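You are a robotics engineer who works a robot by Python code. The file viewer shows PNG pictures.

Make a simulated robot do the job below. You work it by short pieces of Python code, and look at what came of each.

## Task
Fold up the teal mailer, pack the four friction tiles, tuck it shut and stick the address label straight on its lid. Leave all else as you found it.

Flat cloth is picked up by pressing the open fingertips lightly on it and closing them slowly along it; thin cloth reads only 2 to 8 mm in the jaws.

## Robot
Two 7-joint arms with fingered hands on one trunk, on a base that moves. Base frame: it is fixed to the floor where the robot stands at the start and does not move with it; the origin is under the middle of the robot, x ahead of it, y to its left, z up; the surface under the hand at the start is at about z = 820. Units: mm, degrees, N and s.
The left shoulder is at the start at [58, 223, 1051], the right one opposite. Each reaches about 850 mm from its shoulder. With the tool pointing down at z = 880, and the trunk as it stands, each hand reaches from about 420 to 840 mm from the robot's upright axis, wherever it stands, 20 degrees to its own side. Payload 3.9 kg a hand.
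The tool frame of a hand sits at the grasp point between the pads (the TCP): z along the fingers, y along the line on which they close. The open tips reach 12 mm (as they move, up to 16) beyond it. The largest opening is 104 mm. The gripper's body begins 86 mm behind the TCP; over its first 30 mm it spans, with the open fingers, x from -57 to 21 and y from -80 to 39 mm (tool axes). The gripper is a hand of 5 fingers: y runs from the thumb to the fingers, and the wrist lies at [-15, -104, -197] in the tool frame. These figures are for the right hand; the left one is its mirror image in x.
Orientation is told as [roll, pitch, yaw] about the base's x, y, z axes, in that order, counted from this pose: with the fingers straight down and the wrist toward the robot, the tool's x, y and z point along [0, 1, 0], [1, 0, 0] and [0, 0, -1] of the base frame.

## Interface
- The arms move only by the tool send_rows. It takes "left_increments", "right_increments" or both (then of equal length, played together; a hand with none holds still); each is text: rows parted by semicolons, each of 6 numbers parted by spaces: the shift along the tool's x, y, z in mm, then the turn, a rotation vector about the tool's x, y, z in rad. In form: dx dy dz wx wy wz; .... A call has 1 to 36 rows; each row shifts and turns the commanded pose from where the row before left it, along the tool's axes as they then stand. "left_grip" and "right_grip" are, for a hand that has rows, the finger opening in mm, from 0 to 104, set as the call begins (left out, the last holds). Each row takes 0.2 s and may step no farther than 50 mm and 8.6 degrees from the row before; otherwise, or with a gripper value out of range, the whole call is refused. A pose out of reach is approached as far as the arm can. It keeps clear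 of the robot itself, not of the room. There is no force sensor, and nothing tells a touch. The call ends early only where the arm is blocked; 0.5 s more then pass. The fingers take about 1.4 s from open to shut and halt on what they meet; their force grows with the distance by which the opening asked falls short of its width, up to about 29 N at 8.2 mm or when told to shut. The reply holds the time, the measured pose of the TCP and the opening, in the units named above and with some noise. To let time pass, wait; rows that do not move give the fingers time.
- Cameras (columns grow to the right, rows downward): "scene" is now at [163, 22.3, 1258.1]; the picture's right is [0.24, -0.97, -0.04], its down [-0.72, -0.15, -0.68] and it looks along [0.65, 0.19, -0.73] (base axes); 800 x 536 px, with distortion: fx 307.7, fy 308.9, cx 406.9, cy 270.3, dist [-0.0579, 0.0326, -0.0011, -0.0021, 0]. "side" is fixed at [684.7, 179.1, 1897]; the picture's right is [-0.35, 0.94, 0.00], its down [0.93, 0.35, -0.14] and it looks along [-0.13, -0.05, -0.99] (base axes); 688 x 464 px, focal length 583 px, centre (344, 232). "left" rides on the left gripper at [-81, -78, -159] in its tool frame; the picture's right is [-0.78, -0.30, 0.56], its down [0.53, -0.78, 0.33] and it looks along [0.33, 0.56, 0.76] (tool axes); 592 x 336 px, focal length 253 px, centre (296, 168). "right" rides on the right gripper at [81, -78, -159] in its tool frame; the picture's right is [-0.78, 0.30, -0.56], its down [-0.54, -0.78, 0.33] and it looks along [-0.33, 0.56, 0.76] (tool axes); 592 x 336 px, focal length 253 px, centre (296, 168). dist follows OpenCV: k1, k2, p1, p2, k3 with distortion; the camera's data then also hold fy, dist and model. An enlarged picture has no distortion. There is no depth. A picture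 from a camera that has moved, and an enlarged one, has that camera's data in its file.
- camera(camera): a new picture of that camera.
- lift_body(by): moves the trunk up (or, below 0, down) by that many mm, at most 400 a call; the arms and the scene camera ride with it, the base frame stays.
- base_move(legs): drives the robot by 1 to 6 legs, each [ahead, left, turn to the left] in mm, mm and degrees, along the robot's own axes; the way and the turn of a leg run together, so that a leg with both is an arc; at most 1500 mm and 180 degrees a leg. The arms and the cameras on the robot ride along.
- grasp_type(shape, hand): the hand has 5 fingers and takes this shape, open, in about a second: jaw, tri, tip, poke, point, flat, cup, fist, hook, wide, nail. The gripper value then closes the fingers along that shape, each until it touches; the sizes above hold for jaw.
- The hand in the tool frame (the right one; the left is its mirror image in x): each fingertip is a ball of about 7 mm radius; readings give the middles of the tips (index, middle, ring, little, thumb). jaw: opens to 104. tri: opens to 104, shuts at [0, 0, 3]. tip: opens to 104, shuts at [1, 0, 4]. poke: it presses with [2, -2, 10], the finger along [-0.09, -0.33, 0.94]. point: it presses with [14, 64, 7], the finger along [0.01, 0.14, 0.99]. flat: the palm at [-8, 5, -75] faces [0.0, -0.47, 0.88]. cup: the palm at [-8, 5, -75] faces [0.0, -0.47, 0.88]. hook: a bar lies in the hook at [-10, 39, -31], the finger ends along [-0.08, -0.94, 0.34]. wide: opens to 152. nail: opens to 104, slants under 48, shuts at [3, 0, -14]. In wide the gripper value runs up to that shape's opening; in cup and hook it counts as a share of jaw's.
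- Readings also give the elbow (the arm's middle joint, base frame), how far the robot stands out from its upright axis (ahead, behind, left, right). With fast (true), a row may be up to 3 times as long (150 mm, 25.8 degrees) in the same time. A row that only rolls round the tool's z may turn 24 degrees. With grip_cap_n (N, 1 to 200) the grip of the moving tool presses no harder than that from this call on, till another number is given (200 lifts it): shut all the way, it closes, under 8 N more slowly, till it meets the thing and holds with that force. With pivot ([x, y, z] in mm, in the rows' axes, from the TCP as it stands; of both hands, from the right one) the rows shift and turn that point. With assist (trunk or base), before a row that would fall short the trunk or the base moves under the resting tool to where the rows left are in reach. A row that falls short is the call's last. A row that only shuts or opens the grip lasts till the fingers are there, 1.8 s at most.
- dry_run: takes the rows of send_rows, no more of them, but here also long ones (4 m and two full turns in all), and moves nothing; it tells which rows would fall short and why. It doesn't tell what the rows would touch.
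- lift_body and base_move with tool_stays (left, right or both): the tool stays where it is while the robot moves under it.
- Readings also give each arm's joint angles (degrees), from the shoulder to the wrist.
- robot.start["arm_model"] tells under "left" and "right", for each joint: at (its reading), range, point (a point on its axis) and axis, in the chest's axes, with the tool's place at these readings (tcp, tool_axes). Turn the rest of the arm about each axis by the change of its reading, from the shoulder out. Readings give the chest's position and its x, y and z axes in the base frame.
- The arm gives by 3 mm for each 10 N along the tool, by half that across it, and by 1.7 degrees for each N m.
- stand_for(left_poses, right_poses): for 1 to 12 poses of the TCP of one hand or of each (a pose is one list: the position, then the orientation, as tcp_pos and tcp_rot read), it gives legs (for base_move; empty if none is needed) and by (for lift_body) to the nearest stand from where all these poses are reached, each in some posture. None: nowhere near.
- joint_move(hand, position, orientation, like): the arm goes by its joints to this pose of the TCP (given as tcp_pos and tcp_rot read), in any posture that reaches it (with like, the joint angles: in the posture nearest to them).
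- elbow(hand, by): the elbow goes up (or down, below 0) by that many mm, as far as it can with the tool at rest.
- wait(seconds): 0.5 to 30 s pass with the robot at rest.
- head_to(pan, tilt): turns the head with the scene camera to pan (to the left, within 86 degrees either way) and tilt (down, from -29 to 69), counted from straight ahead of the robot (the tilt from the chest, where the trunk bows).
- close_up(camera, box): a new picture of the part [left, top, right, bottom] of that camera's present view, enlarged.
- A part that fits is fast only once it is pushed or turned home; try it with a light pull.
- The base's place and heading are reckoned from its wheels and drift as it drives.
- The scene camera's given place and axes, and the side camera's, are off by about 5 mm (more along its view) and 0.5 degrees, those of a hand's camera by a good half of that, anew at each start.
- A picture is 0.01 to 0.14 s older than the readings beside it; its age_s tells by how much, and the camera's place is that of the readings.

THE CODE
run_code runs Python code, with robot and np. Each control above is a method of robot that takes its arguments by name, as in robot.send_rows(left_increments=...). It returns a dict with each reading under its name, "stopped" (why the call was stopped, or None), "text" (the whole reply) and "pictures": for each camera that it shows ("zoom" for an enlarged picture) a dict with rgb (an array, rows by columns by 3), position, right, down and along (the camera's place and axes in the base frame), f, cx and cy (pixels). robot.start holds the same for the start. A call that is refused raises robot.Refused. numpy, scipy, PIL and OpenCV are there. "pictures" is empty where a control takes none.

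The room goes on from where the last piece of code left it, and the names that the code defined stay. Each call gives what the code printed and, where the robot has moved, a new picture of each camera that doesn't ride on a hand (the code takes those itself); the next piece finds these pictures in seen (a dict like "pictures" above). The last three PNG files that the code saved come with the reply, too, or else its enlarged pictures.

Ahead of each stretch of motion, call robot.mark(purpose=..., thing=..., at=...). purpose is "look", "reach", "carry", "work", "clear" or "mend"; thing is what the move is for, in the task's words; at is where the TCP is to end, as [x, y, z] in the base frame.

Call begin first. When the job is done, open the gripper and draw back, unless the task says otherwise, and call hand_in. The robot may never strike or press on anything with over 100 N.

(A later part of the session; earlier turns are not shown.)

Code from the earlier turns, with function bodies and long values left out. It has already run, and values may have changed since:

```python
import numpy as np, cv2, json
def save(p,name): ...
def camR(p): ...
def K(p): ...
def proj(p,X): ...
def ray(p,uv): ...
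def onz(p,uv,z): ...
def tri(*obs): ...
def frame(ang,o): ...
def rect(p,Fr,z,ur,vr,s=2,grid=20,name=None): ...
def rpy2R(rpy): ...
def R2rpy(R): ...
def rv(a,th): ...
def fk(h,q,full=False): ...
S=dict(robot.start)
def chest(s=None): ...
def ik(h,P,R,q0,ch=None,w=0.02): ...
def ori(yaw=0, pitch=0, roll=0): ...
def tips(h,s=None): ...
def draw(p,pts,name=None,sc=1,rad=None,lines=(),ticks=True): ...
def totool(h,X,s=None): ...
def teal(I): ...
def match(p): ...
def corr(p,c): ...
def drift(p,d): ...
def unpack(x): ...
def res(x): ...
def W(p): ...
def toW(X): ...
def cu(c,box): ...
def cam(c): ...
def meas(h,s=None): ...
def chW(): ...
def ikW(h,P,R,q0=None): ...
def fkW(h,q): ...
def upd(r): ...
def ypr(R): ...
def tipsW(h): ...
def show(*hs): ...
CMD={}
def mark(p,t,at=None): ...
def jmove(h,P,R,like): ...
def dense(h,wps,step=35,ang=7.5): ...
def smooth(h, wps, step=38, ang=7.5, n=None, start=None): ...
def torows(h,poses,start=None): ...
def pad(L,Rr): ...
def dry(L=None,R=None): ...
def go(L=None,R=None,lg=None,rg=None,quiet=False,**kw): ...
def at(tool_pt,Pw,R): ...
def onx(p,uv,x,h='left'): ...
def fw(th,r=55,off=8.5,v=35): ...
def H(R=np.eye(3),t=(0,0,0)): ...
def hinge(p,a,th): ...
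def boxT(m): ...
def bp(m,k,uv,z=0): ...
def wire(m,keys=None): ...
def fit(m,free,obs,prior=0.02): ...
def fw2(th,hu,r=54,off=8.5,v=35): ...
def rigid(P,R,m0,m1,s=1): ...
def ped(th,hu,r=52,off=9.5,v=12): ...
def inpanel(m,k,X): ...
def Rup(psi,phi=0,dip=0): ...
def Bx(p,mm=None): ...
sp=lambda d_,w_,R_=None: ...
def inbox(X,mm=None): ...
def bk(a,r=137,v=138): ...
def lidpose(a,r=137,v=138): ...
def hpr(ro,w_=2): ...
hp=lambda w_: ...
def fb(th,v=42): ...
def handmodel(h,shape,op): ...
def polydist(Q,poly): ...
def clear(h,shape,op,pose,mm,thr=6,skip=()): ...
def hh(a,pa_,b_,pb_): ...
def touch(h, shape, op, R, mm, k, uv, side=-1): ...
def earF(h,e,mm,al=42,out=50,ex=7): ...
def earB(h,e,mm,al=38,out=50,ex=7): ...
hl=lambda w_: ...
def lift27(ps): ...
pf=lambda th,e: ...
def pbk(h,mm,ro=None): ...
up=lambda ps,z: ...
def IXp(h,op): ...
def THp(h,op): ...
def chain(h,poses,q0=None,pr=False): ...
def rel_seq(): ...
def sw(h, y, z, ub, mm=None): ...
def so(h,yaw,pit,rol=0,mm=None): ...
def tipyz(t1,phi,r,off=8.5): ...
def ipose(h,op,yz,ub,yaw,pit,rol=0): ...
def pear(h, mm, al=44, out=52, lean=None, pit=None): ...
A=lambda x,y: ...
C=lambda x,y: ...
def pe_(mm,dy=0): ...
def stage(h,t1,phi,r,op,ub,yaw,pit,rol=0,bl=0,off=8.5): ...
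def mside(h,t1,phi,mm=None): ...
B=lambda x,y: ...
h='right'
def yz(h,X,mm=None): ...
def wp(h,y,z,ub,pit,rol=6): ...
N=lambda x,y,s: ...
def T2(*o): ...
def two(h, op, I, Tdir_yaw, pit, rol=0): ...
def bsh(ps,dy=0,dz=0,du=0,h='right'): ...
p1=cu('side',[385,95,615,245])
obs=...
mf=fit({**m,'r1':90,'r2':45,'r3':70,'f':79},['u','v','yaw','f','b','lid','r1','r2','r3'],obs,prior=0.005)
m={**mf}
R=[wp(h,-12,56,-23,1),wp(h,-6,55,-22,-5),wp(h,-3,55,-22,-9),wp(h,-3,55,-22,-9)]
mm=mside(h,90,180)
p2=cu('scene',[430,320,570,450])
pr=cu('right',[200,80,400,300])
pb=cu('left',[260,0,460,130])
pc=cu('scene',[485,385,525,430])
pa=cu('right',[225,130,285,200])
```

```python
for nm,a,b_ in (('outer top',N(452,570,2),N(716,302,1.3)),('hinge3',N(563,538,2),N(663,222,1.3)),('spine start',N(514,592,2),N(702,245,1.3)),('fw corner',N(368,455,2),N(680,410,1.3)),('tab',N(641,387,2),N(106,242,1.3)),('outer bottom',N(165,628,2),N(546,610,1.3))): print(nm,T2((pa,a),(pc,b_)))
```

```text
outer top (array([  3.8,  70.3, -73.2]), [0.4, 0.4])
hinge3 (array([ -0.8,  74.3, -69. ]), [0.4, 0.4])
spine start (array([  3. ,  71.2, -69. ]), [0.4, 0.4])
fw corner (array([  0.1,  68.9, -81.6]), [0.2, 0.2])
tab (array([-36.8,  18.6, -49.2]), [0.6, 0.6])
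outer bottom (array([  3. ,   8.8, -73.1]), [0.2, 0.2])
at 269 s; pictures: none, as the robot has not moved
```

```python
m={**m,'v':-30.3,'u':-92.4,'r1':90,'r2':45,'r3':103,'f':82}
def carry(ps,m0,m1):
    Rz=rv([0,0,1],m1['yaw']-m0['yaw']); return (Rz@(ps[0]-[m0['u'],m0['v'],0])+[m1['u'],m1['v'],0],Rz@ps[1])
mt={**m,'u':-74,'v':-26,'yaw':1}
PL=CMD['left']; PR=bsh(CMD['right'],0,-1,0)
ts=[0,0.15,0.45,0.8,1]; ms=[{**m,**{k:m[k]+(mt[k]-m[k])*t for k in ('u','v','yaw')}} for t in ts]
L=[carry(PL,m,x) for x in ms]; R=[carry(PR,m,x) for x in ms]
print(dry(L,R)[:50])
mark('work','teal mailer: squeeze the right wall and square the box',R[-1][0]); go(L,R,rg=0,grip_cap_n=29); m=mt
print([yz(h,x).round(1) for x in tipsW(h)[[0,4]]],S['right_fingertips'])
mm=mside(h,90,180)
p2=cu('scene',[440,310,580,440]);draw(p2,tips('right')[[0,4]],'b.png',sc=1.3,rad=7,lines=wire(mm,['r1','r3','base','f']))
p1=cu('side',[385,95,615,245]);draw(p1,[],'a.png',sc=1.5,lines=wire(mm,['l3','base','f']))
pb=cu('left',[260,0,460,130]); draw(pb,[],'c.png',sc=1.8)
```

```text
every row is in reach
left fingertips at the last 
left P[-48.8  55.5  43.6] ypr[-58.9   5.1   7.4] open 0.0 q[ 99  45 -89 119  70 -52  19] err[-1.8  1.1  0.5] [ 0.   0.  -0.1]
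    tips I [-48.2  50.5  39.6] M [-51.8  62.6 101.9] R [-40.8  73.3 111.6] L [-31.9  81.1 118.1] T [-52.9  60.4  41.6]
right P[ -94.4 -131.9   56.2] ypr[91.  -8.3 -6. ] open 20.9 q[ 123   49 -113  116  113  -52  -35] err[-0.1  1.   2.2] [ 0.7  0.  -0. ]
    tips I [ -93.9 -116.9   51.1] M [ -92.5 -125.9  114.9] R [ -76.5 -126.3  123.9] L [ -65.  -126.1  129.9] T [ -95.1 -146.    56.4]
[array([-22. ,  51.1, -21.4]), array([  7.1,  56.4, -23.2])] [[-0.5, 15.6, 2.9], [-8.2, -2.5, -58.4], [-25.0, -4.5, -65.5], [-37.0, -5.4, -70.2], [1.1, -13.9, 1.7]]
at 270 s; pictures: scene, side, b.png, a.png, c.png
```

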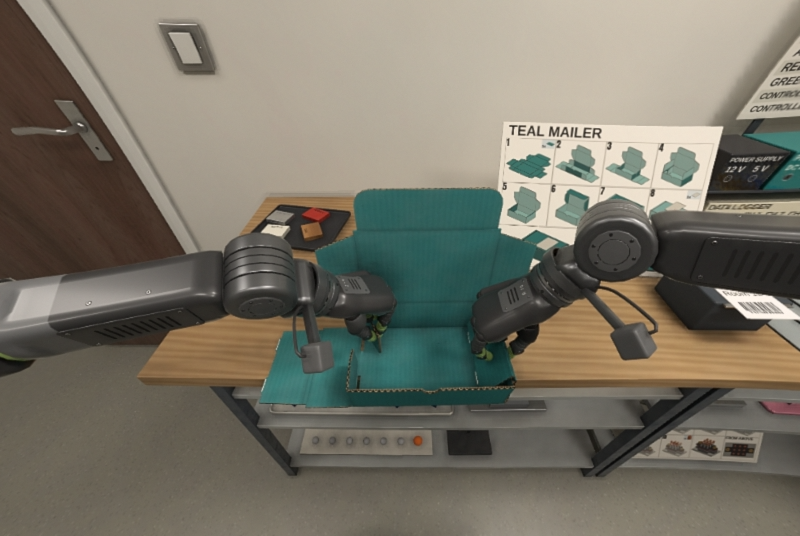

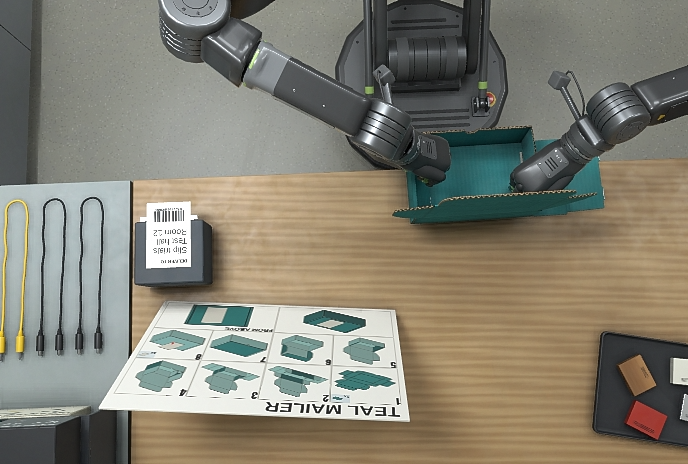

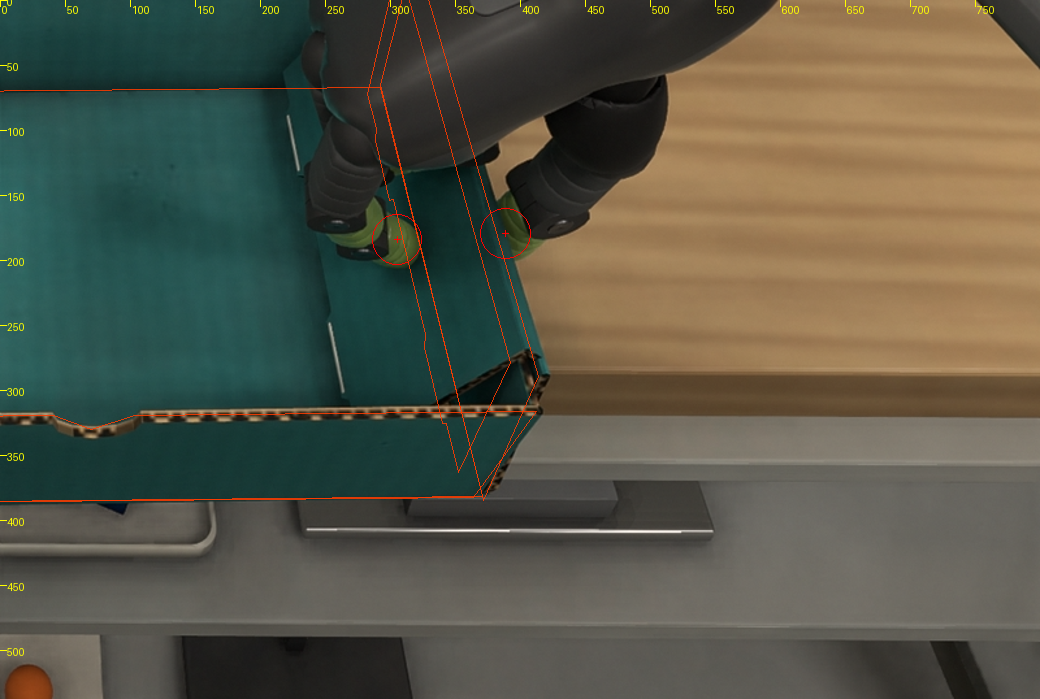

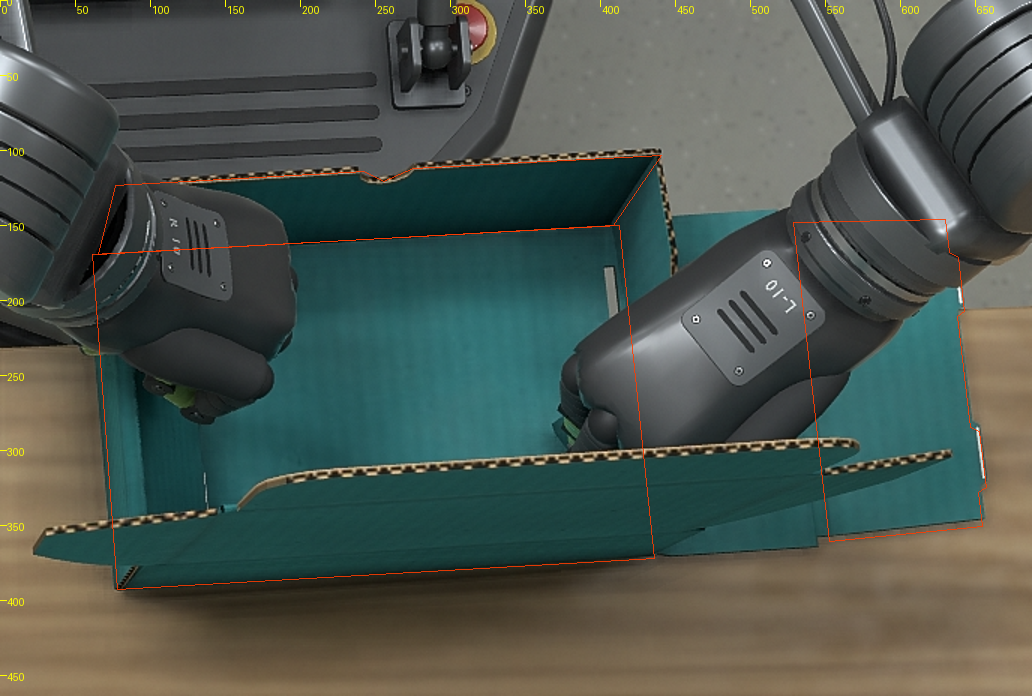

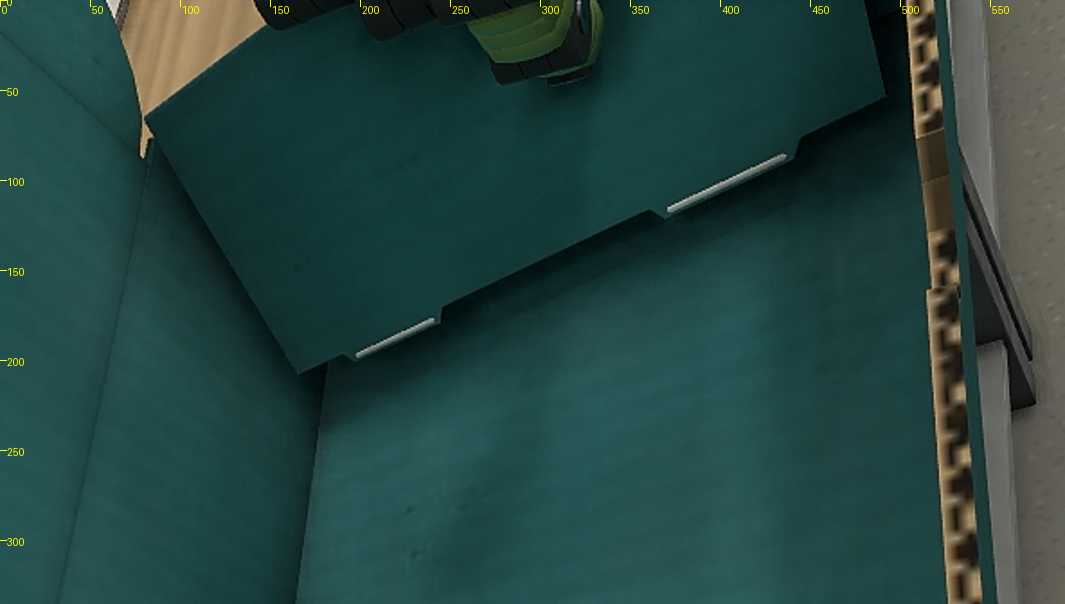

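```python
m={**m,'u':-74.5,'v':-26.5,'yaw':0.8,'f':81.5}
m2={**m,'b':82,'ebl':88,'lid':-5}
def e5(Ib,yaw,pit,op=104,rol=0): return at(IXp('left',op),Bx(Ib),ori(m['yaw']+yaw,pit,rol))
def ib(X): return (rv([0,0,1],-m['yaw'])@(np.array(X)-[m['u'],m['v'],0])).round(1)
PL=CMD['left']; print(ib(PL[0]),ypr(PL[1]))
pre=e5([21,111,86],7,7)
L=[PL]*3+smooth('left',[(PL[0]+[-2,3,22],PL[1]),(PL[0]+[-12,8,48],ori(-48,4,6)),(Bx([-22,100,94]),ori(-18,3,2)),(pre[0]+[0,0,9],ori(3,5,0)),pre],step=26)
for i,a in enumerate(L):
    op=min(104,max(0,15*(i-1))); print(op,ib(a[0]),'I',ib(a[0]+a[1]@IXp('left',op)),'T',ib(a[0]+a[1]@THp('left',op)),clear('left','tip',op,a,{**m2,'ebl':np.interp(op,[0,45],[118,88])}),hh(('tip',op),a,('tip',20),CMD['right']))
print(dry(L,None)[:60]); o=chain('left',L); print(o[-1])
for z in (76,74,72,70): print(z,clear('left','tip',104,e5([21,111,z],7,7),m2))
```

```text
[28.6 80.5 43.1] [-58.8   5.1   7.4]
0 [28.6 80.5 43.1] I [32.6 74.5 40.2] T [25.  87.4 39.4] ebl:T-5 I-M:107
0 [28.6 80.5 43.1] I [32.6 74.5 40.2] T [25.  87.4 39.4] ebl:T-5 I-M:107
15 [28.6 80.5 43.1] I [36.2 68.1 41. ] T [21.2 93.7 38.9] ebl:T-8 I-M:107
30 [27.6 82.4 57.5] I [38.8 63.6 56.2] T [ 16.5 102.   52.8] ebl:T-9 I-M:108
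45 [23.  85.9 80. ] I [39.8 62.  79.3] T [  6.  110.6  75. ]  I-R:109
60 [15.3 89.2 91.3] I [39.8 62.1 90.9] T [ -9.8 117.   86.3]  I-R:111
75 [ 6.  92.3 92.6] I [39.2 63.6 92.8] T [-28.1 121.4  87.2]  I-M:115
90 [-4.4 95.2 93.4] I [38.1 66.8 94.1] T [-48.3 123.8  87.9]  I-M:118
104 [-14.5  97.8  93.9] I [37.5 71.9 94.8] T [-67.8 123.6  88.3]  I-M:122
104 [-22.3 100.1  94. ] I [32.4 80.9 94.5] T [-78.6 118.9  88.8]  I-M:127
104 [-29.1 102.4  93.6] I [27.6 90.2 94.9] T [-87.2 113.9  87.6]  I-M:133
104 [-34.7 104.3  92.3] I [23.1 99.4 94.3] T [-93.7 108.3  85.6]  I-M:138
104 [-36.6 104.9  89.4] I [ 21.4 107.3  92.4] T [-95.5 101.5  81.7]  cam-palm:133
104 [-36.6 104.9  81.4] I [ 21. 111.  86.] T [-94.9  97.8  72.2] f:T5 cam-palm:122
every row is in reach
left fingertips at the last pose, as n
(array([ 106.6,   31.8,  -89.3,  136.4,   55.8, -104. ,  107.1]), np.float64(0.0015717909404322566))
76 f:T1(z-7) ebl:I5
74 f:T0(z-7) ebl:I3
72 f:T-0(z-12) ebl:I1
70 f:T-1(z-12) ebl:I-1
at 270 s; pictures: scene, side
```

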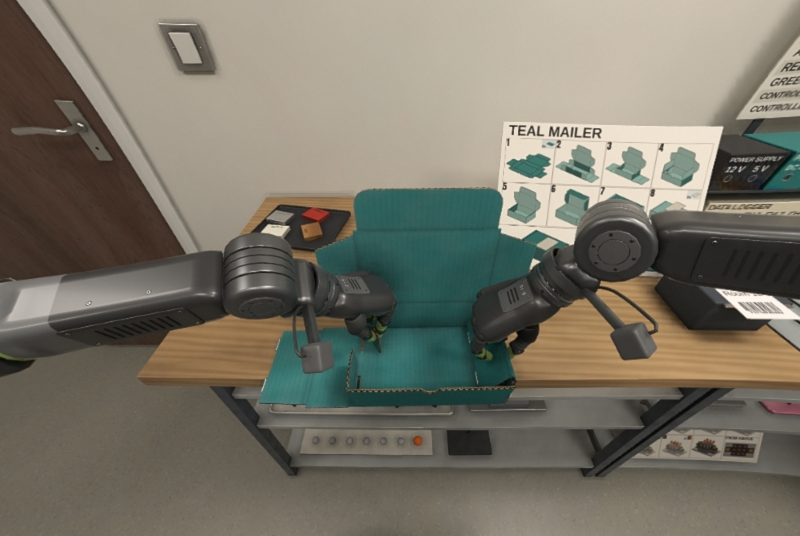

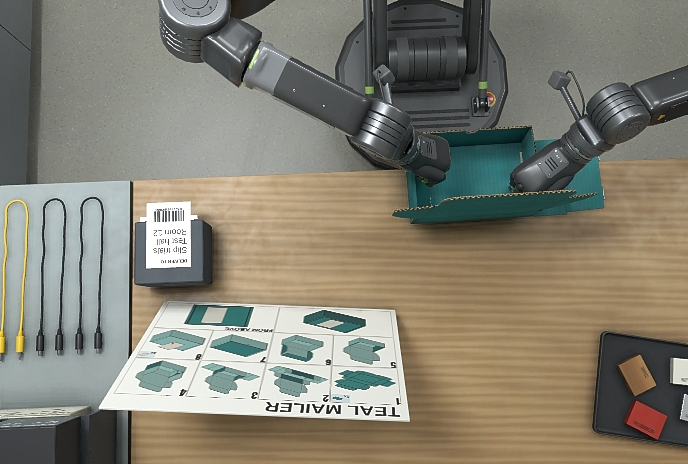

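```python
L=[PL]+L
mark('mend','teal mailer: hold front and back walls upright with the left hand',L[-1][0]); go(L,None,lg=104); show('right')
m=m2
print([ib(x) for x in tipsW('left')[[0,4]]])
p1=cu('side',[385,95,615,245]);draw(p1,tips('left')[[0,4]],'a.png',sc=1.5,rad=7,lines=wire(m,['l3','base','f','ebl','b']))
p2=cu('scene',[270,270,470,430]);draw(p2,tips('left')[[0,4]],'b.png',sc=1.3,rad=7,lines=wire(m,['base','f','ebl','efl']))
pl=cu('left',[180,80,420,330]); draw(pl,tips('left')[[0,4]],'c.png',sc=2,rad=7,lines=wire(m,['f','ebl','efl','base']))
```

```text
left P[-114.2   78.4   82.4] ypr[ 7.7  7.1 -0. ] open 97.2 q[ 110   32  -91  137   58 -103  109] err[-1.6  0.4  1. ] [ 0.  -0.1 -0.1]
    tips I [-56.9  85.7  86.7] M [-125.3   85.4  128. ] R [-131.   101.6  135.8] L [-134.3  112.   143.1] T [-173.5   70.    73.6]
right P[ -93.3 -131.5   55.6] ypr[91.  -8.3 -6. ] open 19.2 q[ 124   49 -112  116  114  -53  -35] err[1.  1.4 1.6] [ 0.7  0.  -0. ]
    tips I [ -92.7 -116.5   50.5] M [ -91.3 -125.5  114.3] R [ -75.3 -125.9  123.3] L [ -63.9 -125.7  129.3] T [ -94.4 -144.7   55.2]
[array([ 19.2, 111.9,  86.7]), array([-97.7,  97.9,  73.6])]
at 280 s; pictures: scene, side, a.png, b.png, c.png
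```

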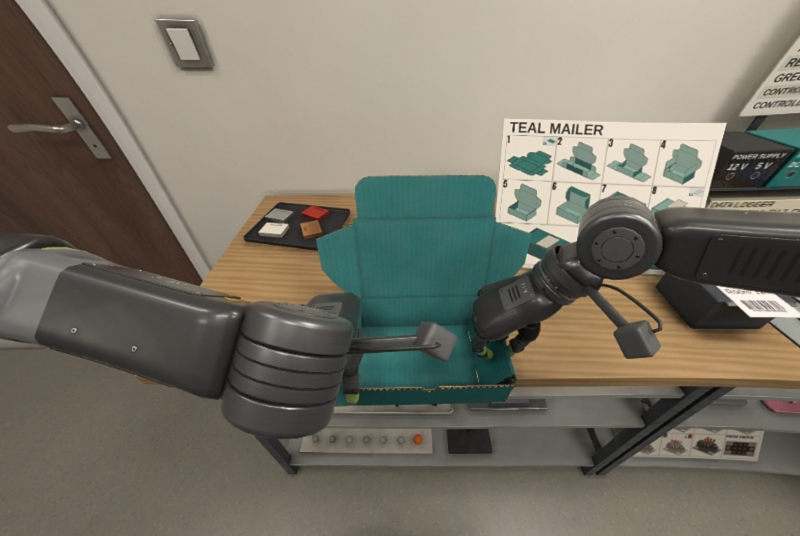

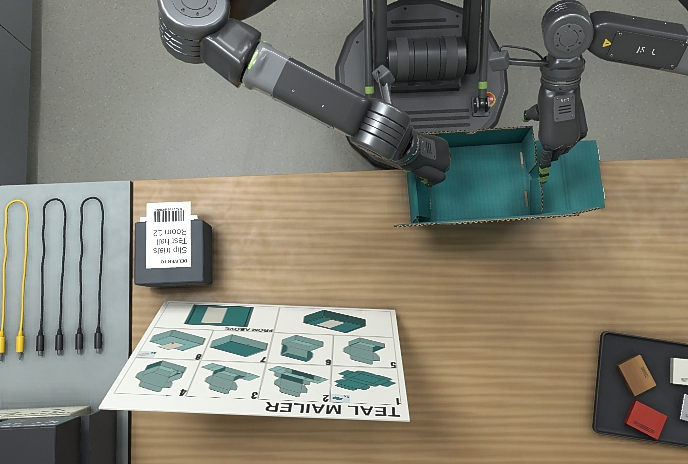

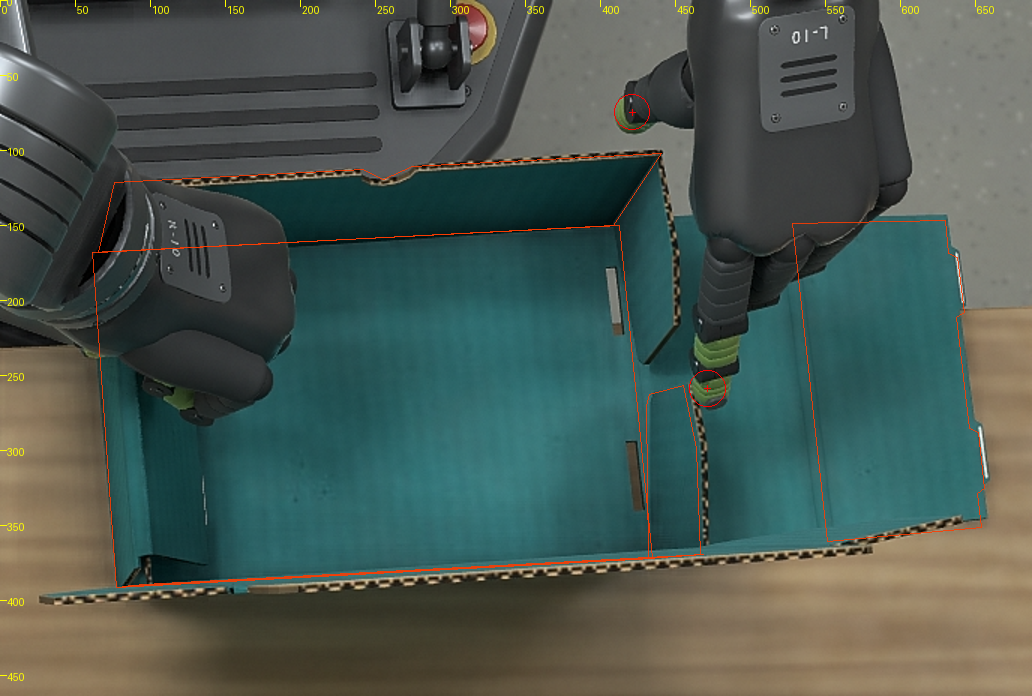

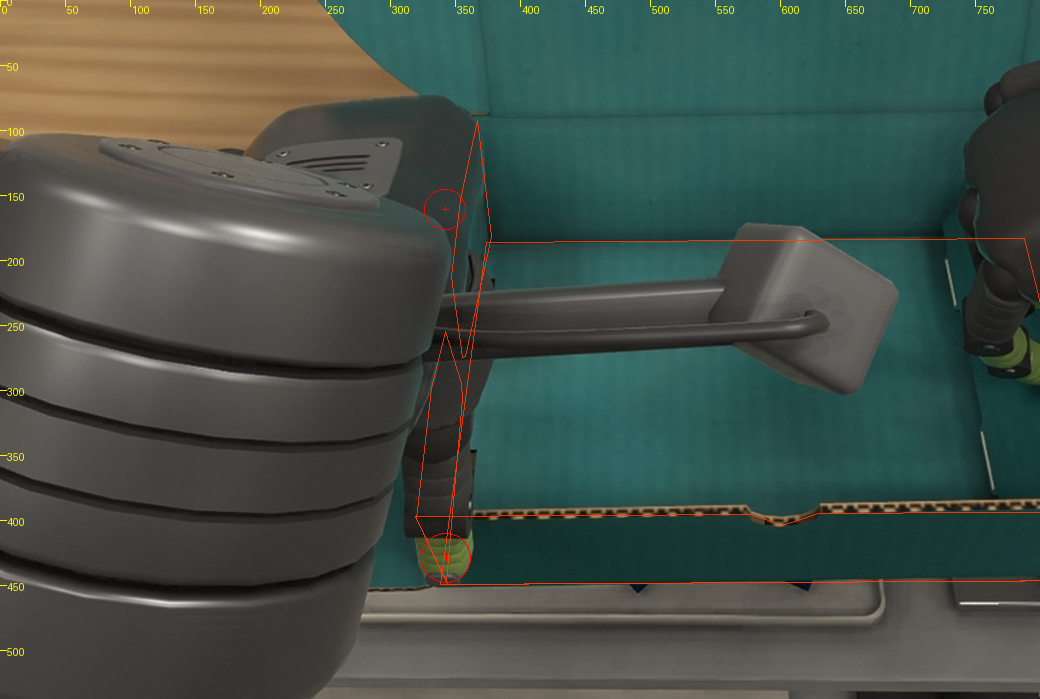

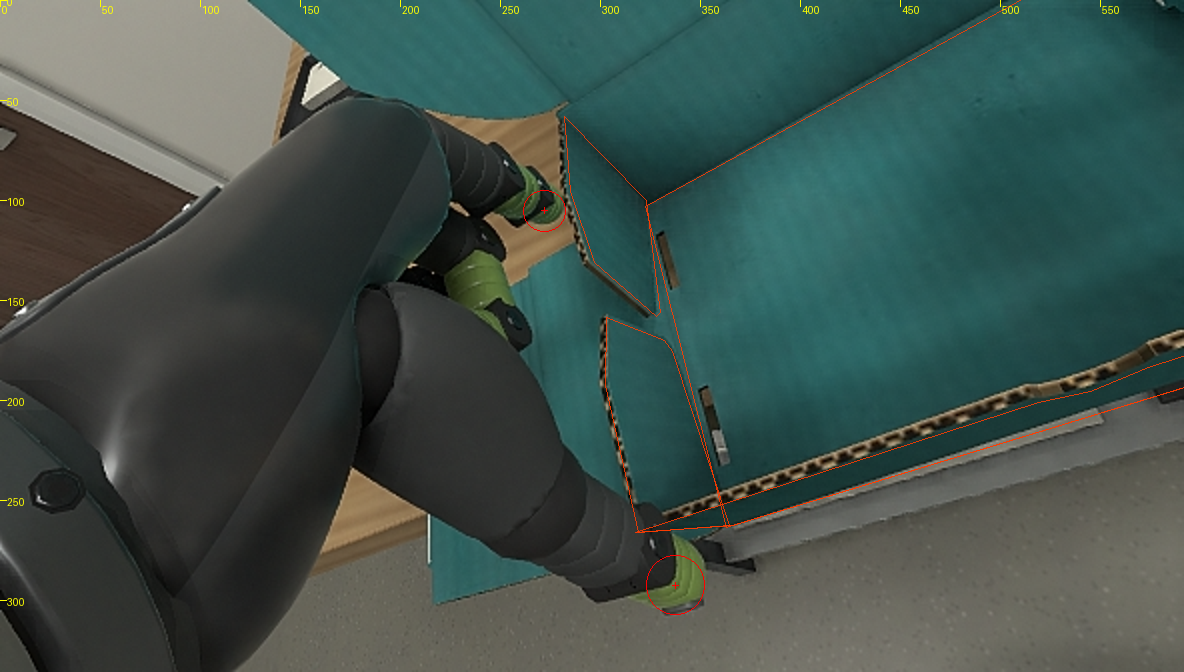

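```python
pa=cu('side',[525,165,555,215]); draw(pa,tips('left')[[0]],'a.png',sc=1.3,rad=7)
pb=cu('left',[275,105,345,185]); draw(pb,tips('left')[[0]],'b.png',sc=2,rad=7)
```

```text
at 283 s; pictures: a.png, b.png
```

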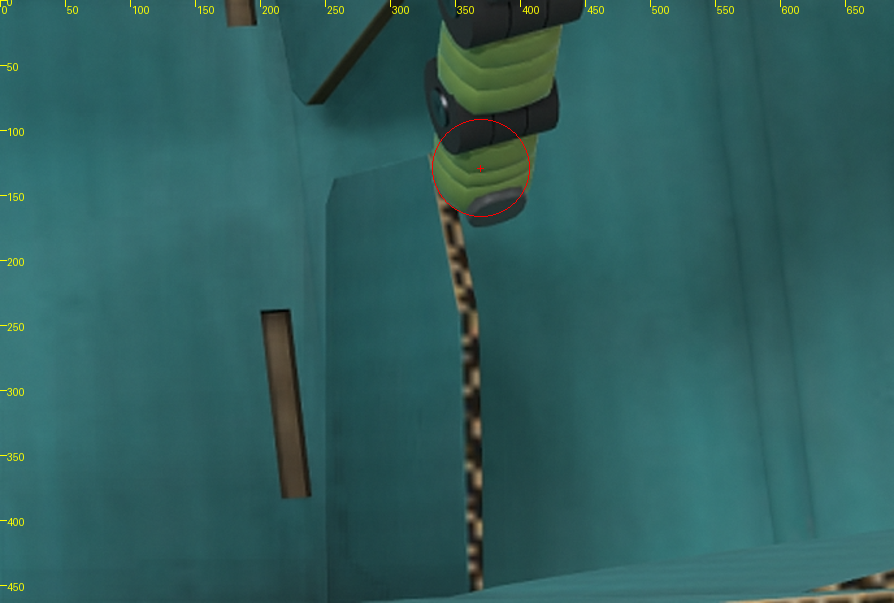

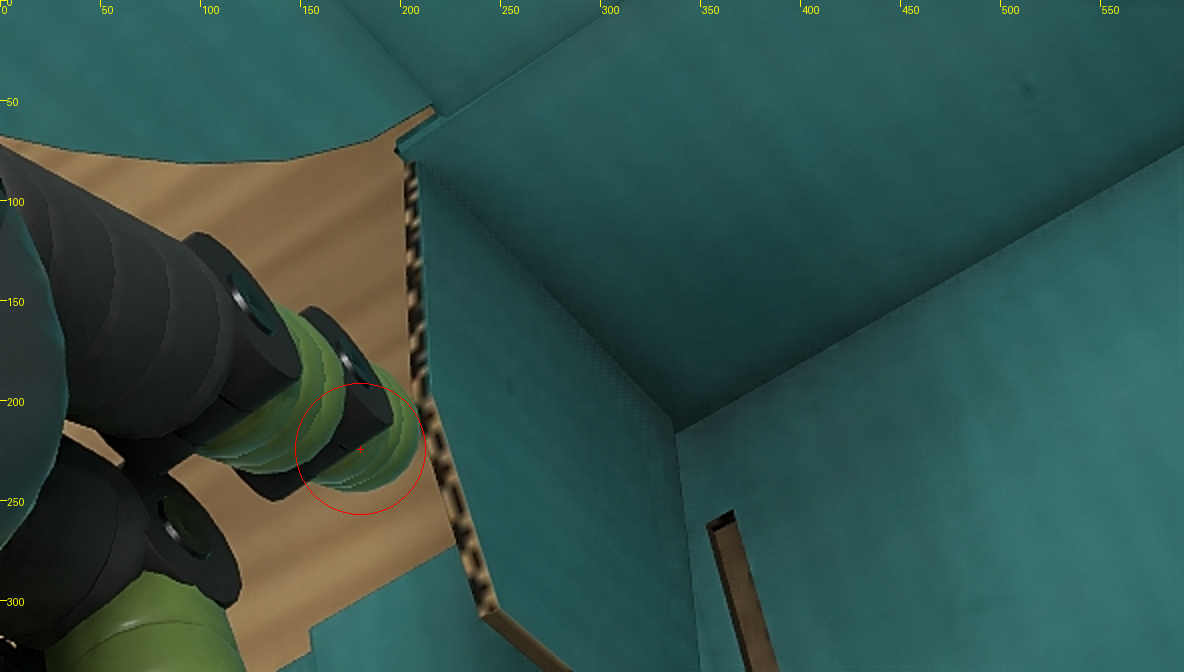

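```python
def TB(*o):
    X,e=tri(*o); return ib(toW(X)),e
print('tiptop',TB((pa,N(437,157,1.3)),(pb,N(490,612,2))))
print('corner',TB((pa,N(468,312,1.3)),(pb,N(421,385,2))))
print('finger',TB((pa,N(484,172,1.3)),(pb,N(358,428,2))),ib(tipsW('left')[0]))
```

```text
tiptop (array([ 11.6, 114.9,  60.8]), [0.2, 0.2])
corner (array([ 37.5, 112.7,  72.1]), [0.6, 0.6])
finger (array([ 20.3, 111.2,  88.5]), [0.5, 0.5]) [ 19.2 111.9  86.7]
at 283 s; pictures: none, as the robot has not moved
```

```python
PL=CMD['left']; PR=CMD['right']
L=[bsh(PL,2.9,-8,1,'left'),bsh(PL,2.9,-14,1.5,'left'),bsh(PL,2.9,-18,1.5,'left')]
R=[bsh(PR,-1,0,0),bsh(PR,-3.5,0,0),bsh(PR,-4,0,0)]
mark('work','teal mailer: hold front and back walls upright with the left hand',L[-1][0]); go(L,R,rg=27,grip_cap_n=10)
print([ib(x) for x in tipsW('left')[[0,4]]],[yz(h,x).round(1) for x in tipsW(h)[[0,4]]])
pb=cu('left',[240,90,380,320]); draw(pb,tips('left')[[0,4]],'b.png',sc=2,rad=7)
p1=cu('side',[385,95,615,245]);draw(p1,tips('left')[[0,4]],'a.png',sc=1.5,rad=7,lines=wire(m,['l3','base','f','ebl','b']))
```

```text
left P[-112.9   81.1   65. ] ypr[7.6 6.9 0.2] open 97.5 q[ 108   32  -93  138   55 -102  109] err[-1.8  0.2  1.6] [ 0.2  0.1 -0.2]
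    tips I [-54.8  88.7  69.6] M [-123.9   88.   110.7] R [-129.5  104.2  118.6] L [-132.7  114.5  125.8] T [-172.3   72.9   56.4]
right P[ -94.7 -129.2   53.3] ypr[91.1 -9.  -6. ] open 22.2 q[ 124   48 -113  116  113  -53  -34] err[-0.3 -0.2 -0.7] [0.  0.  0.1]
    tips I [ -94.4 -110.9   46.3] M [ -90.7 -123.1  109.2] R [ -76.2 -124.7  117.8] L [ -65.  -124.7  125.6] T [ -94.8 -147.    52.9]
[array([ 21.3, 115. ,  69.6]), array([-96.4, 100.7,  56.4])] [array([-28.4,  46.3, -21.1]), array([  7.7,  52.9, -22. ])]
at 285 s; pictures: scene, side, b.png, a.png
```

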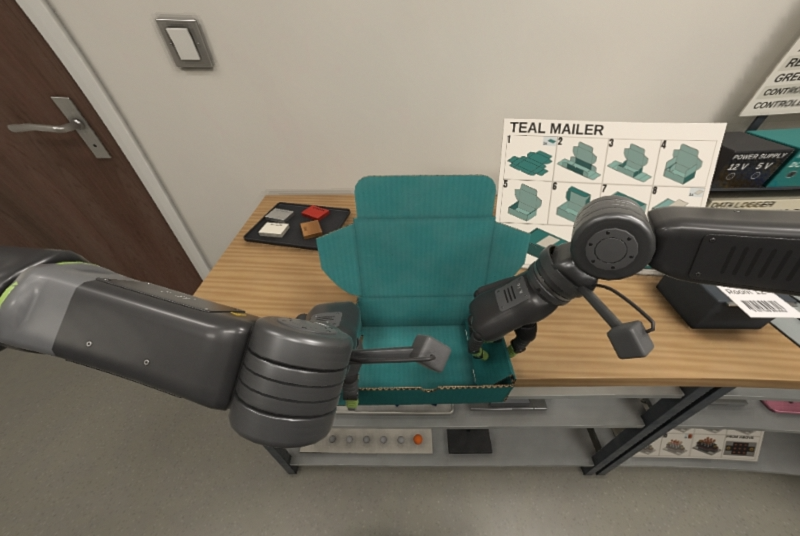

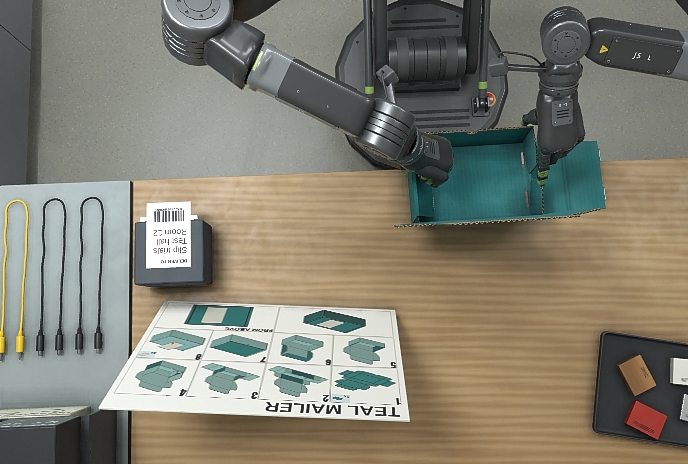

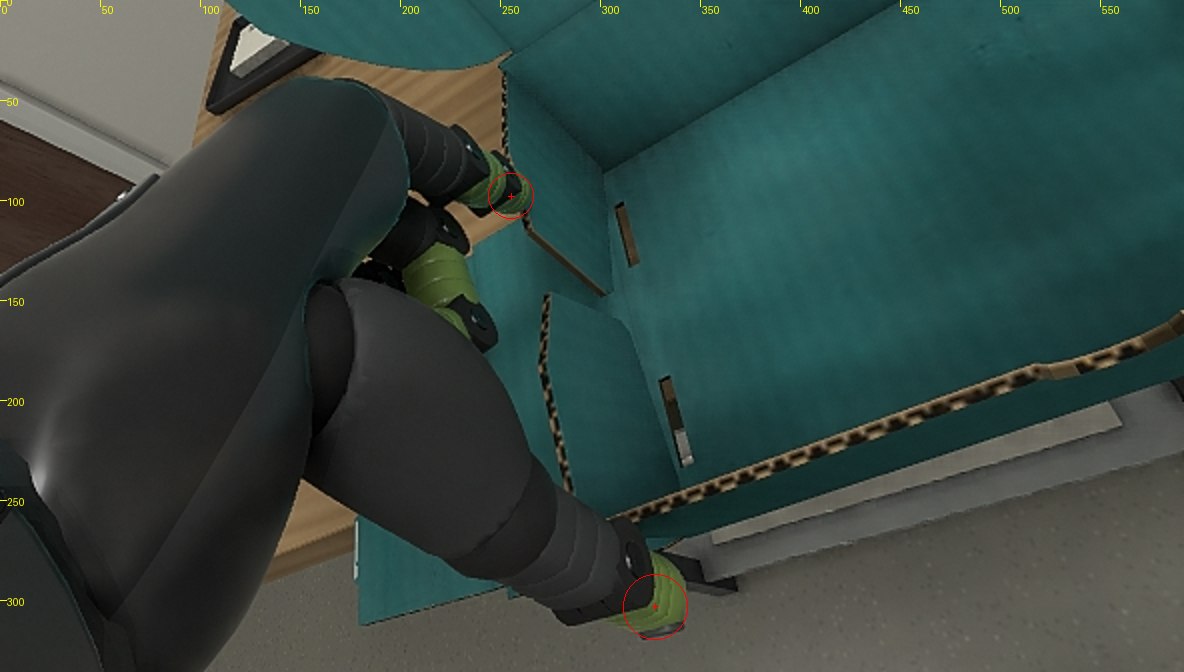

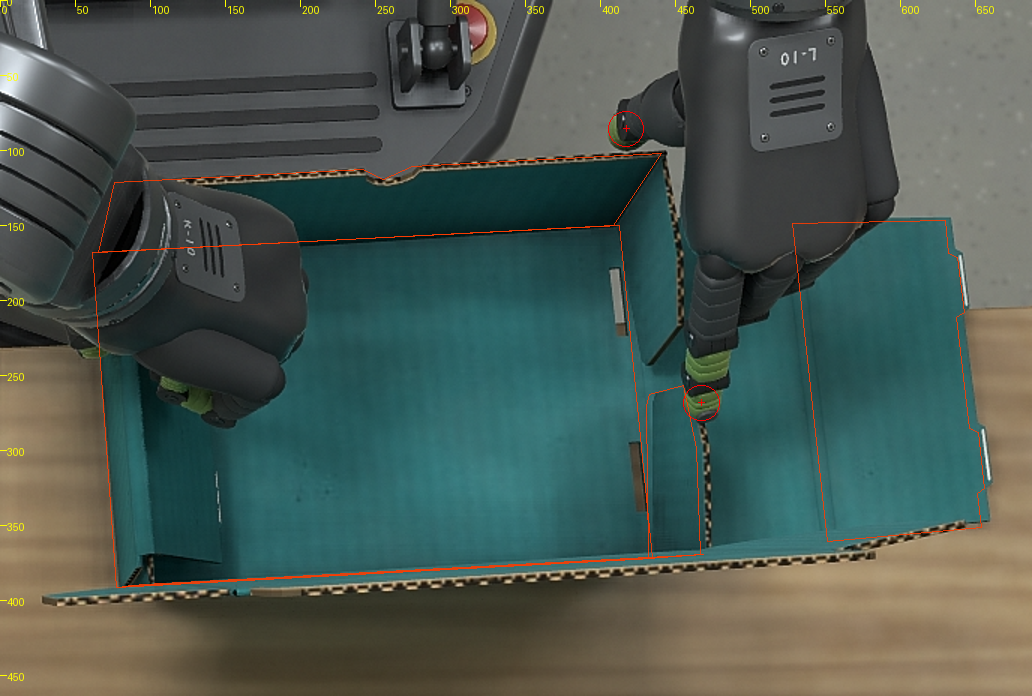

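```python
m['v']+=1.5
PL=CMD['left']
L=[bsh(PL,0.8,-5,1,'left'),bsh(PL,1,-8,2.5,'left'),bsh(PL,1,-9.5,3.5,'left'),bsh(PL,1,-9.5,3.5,'left')]
go(L,None,lg=80,grip_cap_n=5)
print([ib(x) for x in tipsW('left')[[0,4]]])
mm={**m,'b':89,'f':90,'ebl':85}
pb=cu('left',[240,90,380,320]); draw(pb,tips('left')[[0,4]],'b.png',sc=2,rad=7,lines=wire(mm,['f','ebl','efl','base']))
p1=cu('side',[385,95,615,245]);draw(p1,tips('left')[[0,4]],'a.png',sc=1.5,rad=7,lines=wire(mm,['l3','base','f','ebl','b','lid']))
```

```text
left P[-107.7   81.7   54.8] ypr[7.6 6.8 0.2] open 83.5 q[ 107   32  -94  137   52 -101  109] err[-0.1 -0.2  0.9] [ 0.2  0.2 -0.2]
    tips I [-63.1  88.5  53.4] M [-118.2   89.4  108.6] R [-125.3  104.4  115.5] L [-128.3  115.2  119.8] T [-147.2   76.8   46.3]
[array([ 13. , 113.3,  53.4]), array([-71.3, 102.8,  46.3])]
at 289 s; pictures: scene, side, b.png, a.png
```

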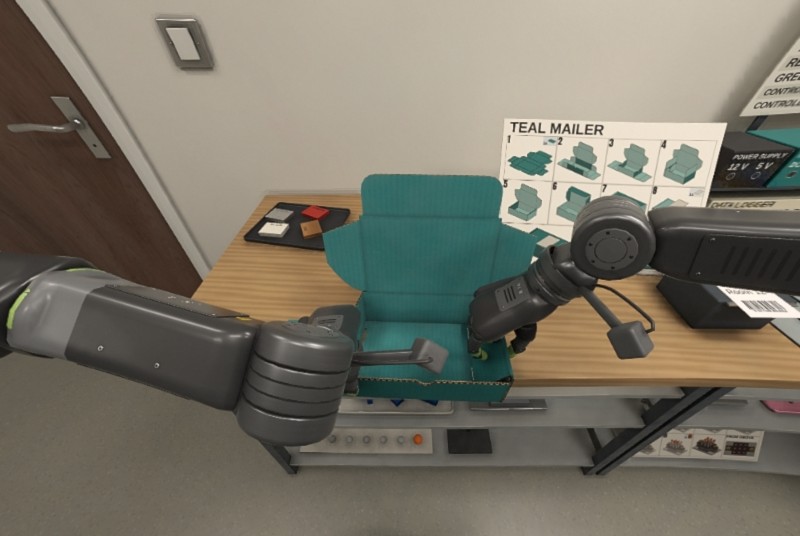

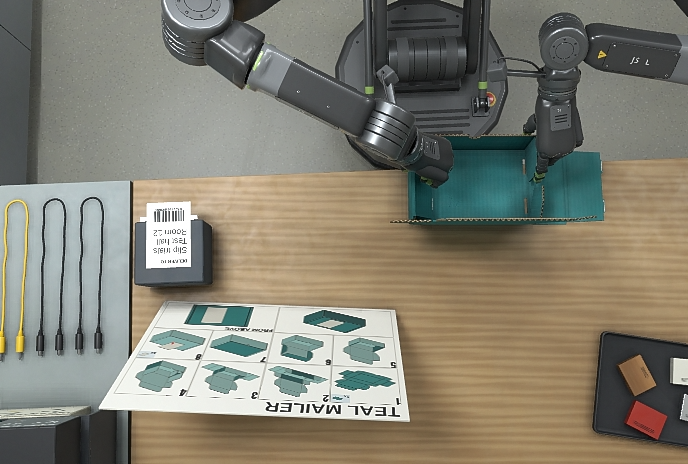

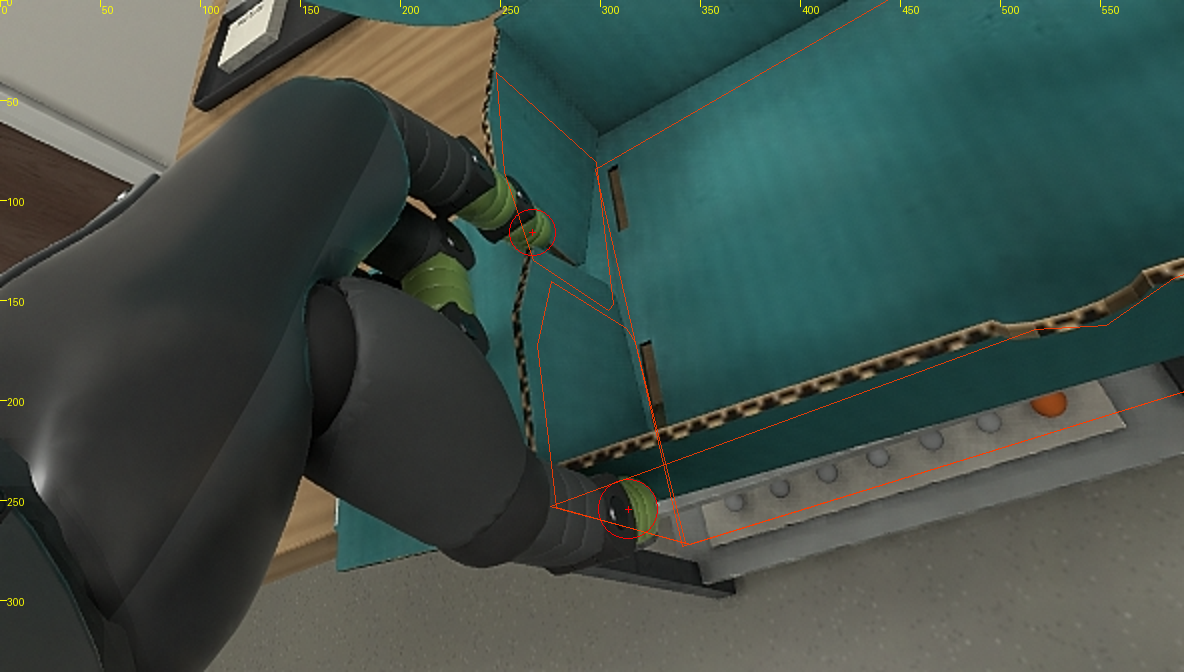

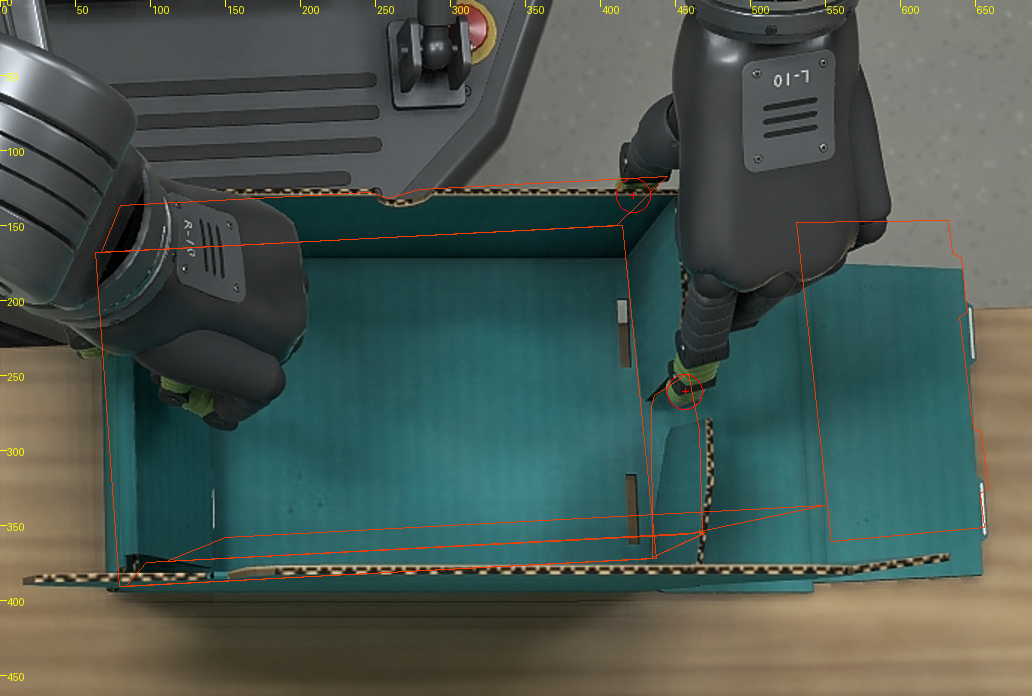

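```python
obs=[(p1,'r1',(73,-112.5),N(108,590,1.5)),(p1,'l3',(66.5,251.5,1),N(982,575,1.5)),(p1,'l3',(-66.5,251.5,1),N(961,268,1.5)),(p1,'l1',(73,180.5,1),N(813,592,1.5)),(p1,'wr',(252,-160),N(26,579,1.5)),(p1,'ebl',(121,178),N(709,421,1.5)),(p1,'f',(-129,0),N(402,202,1.5)),(p1,'efl',(-79,178),N(650,400,1.5)),
(pb,'efl',(-121,178),N(529,260,2)),(pb,'ebl',(79,178),N(578,263,2)),(pb,'base',(72,110,1),N(598,135,2)),(pb,'ebl',(137,110),N(497,28,2)),(pb,'f',(-139,15),N(992,327,2))]
mf=fit({**m,'u':-67,'yaw':-2},['u','v','yaw','f','b','lid','efl','ebl'],obs,prior=0.005); m={**mf}
draw(pb,tips('left')[[0,4]],'b.png',sc=2,rad=7,lines=wire(m,['f','ebl','efl','base']))
print([ib(x) for x in tipsW('left')[[0,4]]],clear('left','tip',70,meas('left'),m))
show('right'); print([yz(h,x).round(1) for x in tipsW(h)[[0,4]]])
```

```text
{'u': -67.7, 'v': -25.4, 'yaw': -2.3, 'f': 84.7, 'b': 80.8, 'lid': 2.3, 'efl': 87.0, 'ebl': 81.4} res [0.8 0.5 0.7 0.6 2.3 0.4 1.5 1.2 2.  1.1 2.1 2.5 3.6]
[array([  0. , 114. ,  53.4]), array([-83.6,  99. ,  46.3])] f:T-4(z-16) efl:I-2
right P[ -94.3 -129.1   53. ] ypr[91.  -8.9 -6. ] open 26.5 q[ 124   48 -113  116  113  -52  -34] err[ 0.1 -0.1 -1. ] [ 0.1  0.  -0. ]
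    tips I [ -94.3 -108.7   46.1] M [ -91.7 -125.1  102. ] R [ -75.9 -126.6  112.7] L [ -65.1 -126.   119.4] T [ -93.5 -148.2   52.6]
[array([-28.2,  46.1, -23.3]), array([ 11.3,  52.6, -20.8])]
at 289 s; pictures: b.png
```

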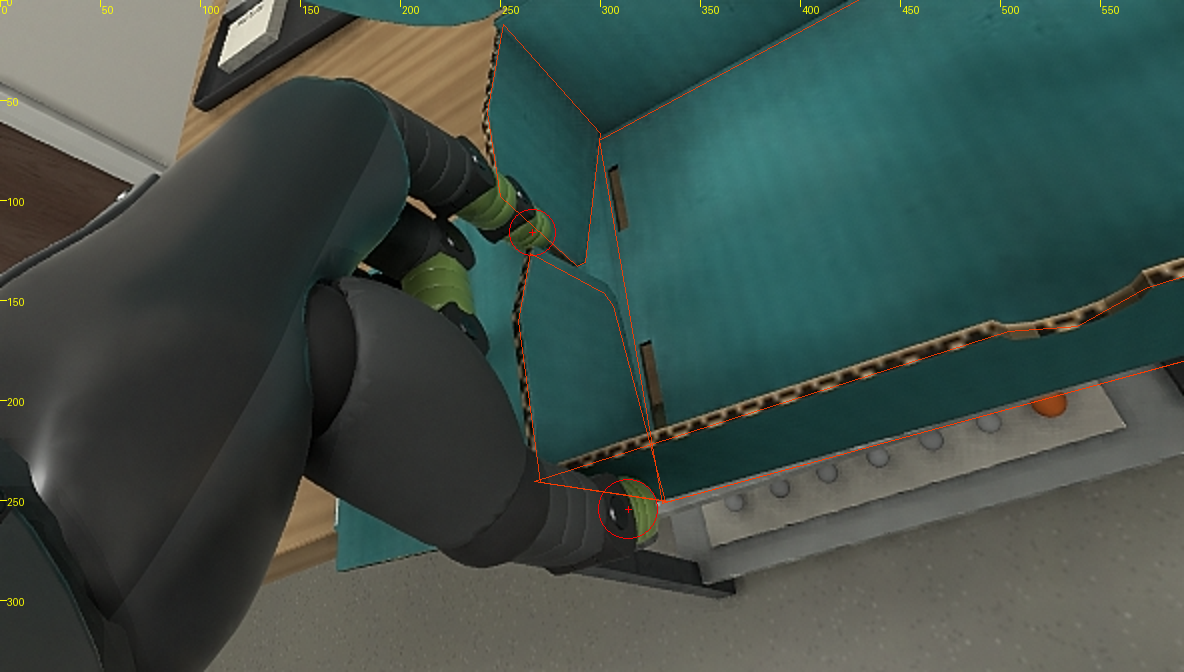

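```python
PL=CMD['left']
tgt=(Bx([1,113.7,88]),ori(m['yaw']+2.5,0,0))
L=[bsh(PL,0,0,-2,'left'),bsh(PL,0,0,-4,'left'),bsh(PL,0,3,-5,'left')]; L+=smooth('left',[bsh(PL,1,34,-5,'left'),(Bx([-18,111,94]),ori(m['yaw']+6,3,0)),tgt],start=L[-1],step=24)
for a in L: print(ib(a[0]),clear('left','tip',90,a,{**m,'f':81.5}))
t=dry(L,None); print(t[:50]); assert t.startswith('every')
mark('mend','teal mailer: press both left ears down',tgt[0]); go(L,None,lg=88)
print([ib(x) for x in tipsW('left')[[0,4]]])
pa=cu('side',[505,120,565,215]); draw(pa,tips('left')[[0,4]],'a.png',sc=1.5,rad=7,lines=wire({**m,'f':81.5},['ebl','efl']))
pb=cu('left',[260,100,370,290]); draw(pb,tips('left')[[0,4]],'b.png',sc=2.2,rad=7,lines=wire({**m,'f':81.5},['ebl','efl']))
```

```text
[-46.2 105.6  53.9] f:T0(z-22) ebl:I3
[-48.2 105.6  53.9] f:T2(z-22) efl:I5(z-4) ebl:I4
[-49.2 105.6  56.9] f:T4(z-16) efl:I5 ebl:I6
[-49.2 105.8  71.6] 
[-49.1 106.6  88. ] 
[-31.5 109.2  93.1] 
[ -9.5 112.2  92.6] 
[  1.  113.7  88. ] 
every row is in reach
left fingertips at the last 
left P[-62.8  89.   87.9] ypr[ 0.5 -0.5  0.3] open 87.0 q[109  38 -88 125  64 -90  87] err[-0.7  0.8 -0.1] [0.3 0.5 0.3]
    tips I [-12.2  89.5  84.1] M [-66.4  97.9 135.3] R [-69.1 113.9 143.6] L [-70.6 124.  150.5] T [-115.    88.4   85.1]
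[array([ 50.9, 117. ,  84.1]), array([-51.9, 111.8,  85.1])]
at 291 s; pictures: scene, side, a.png, b.png
```

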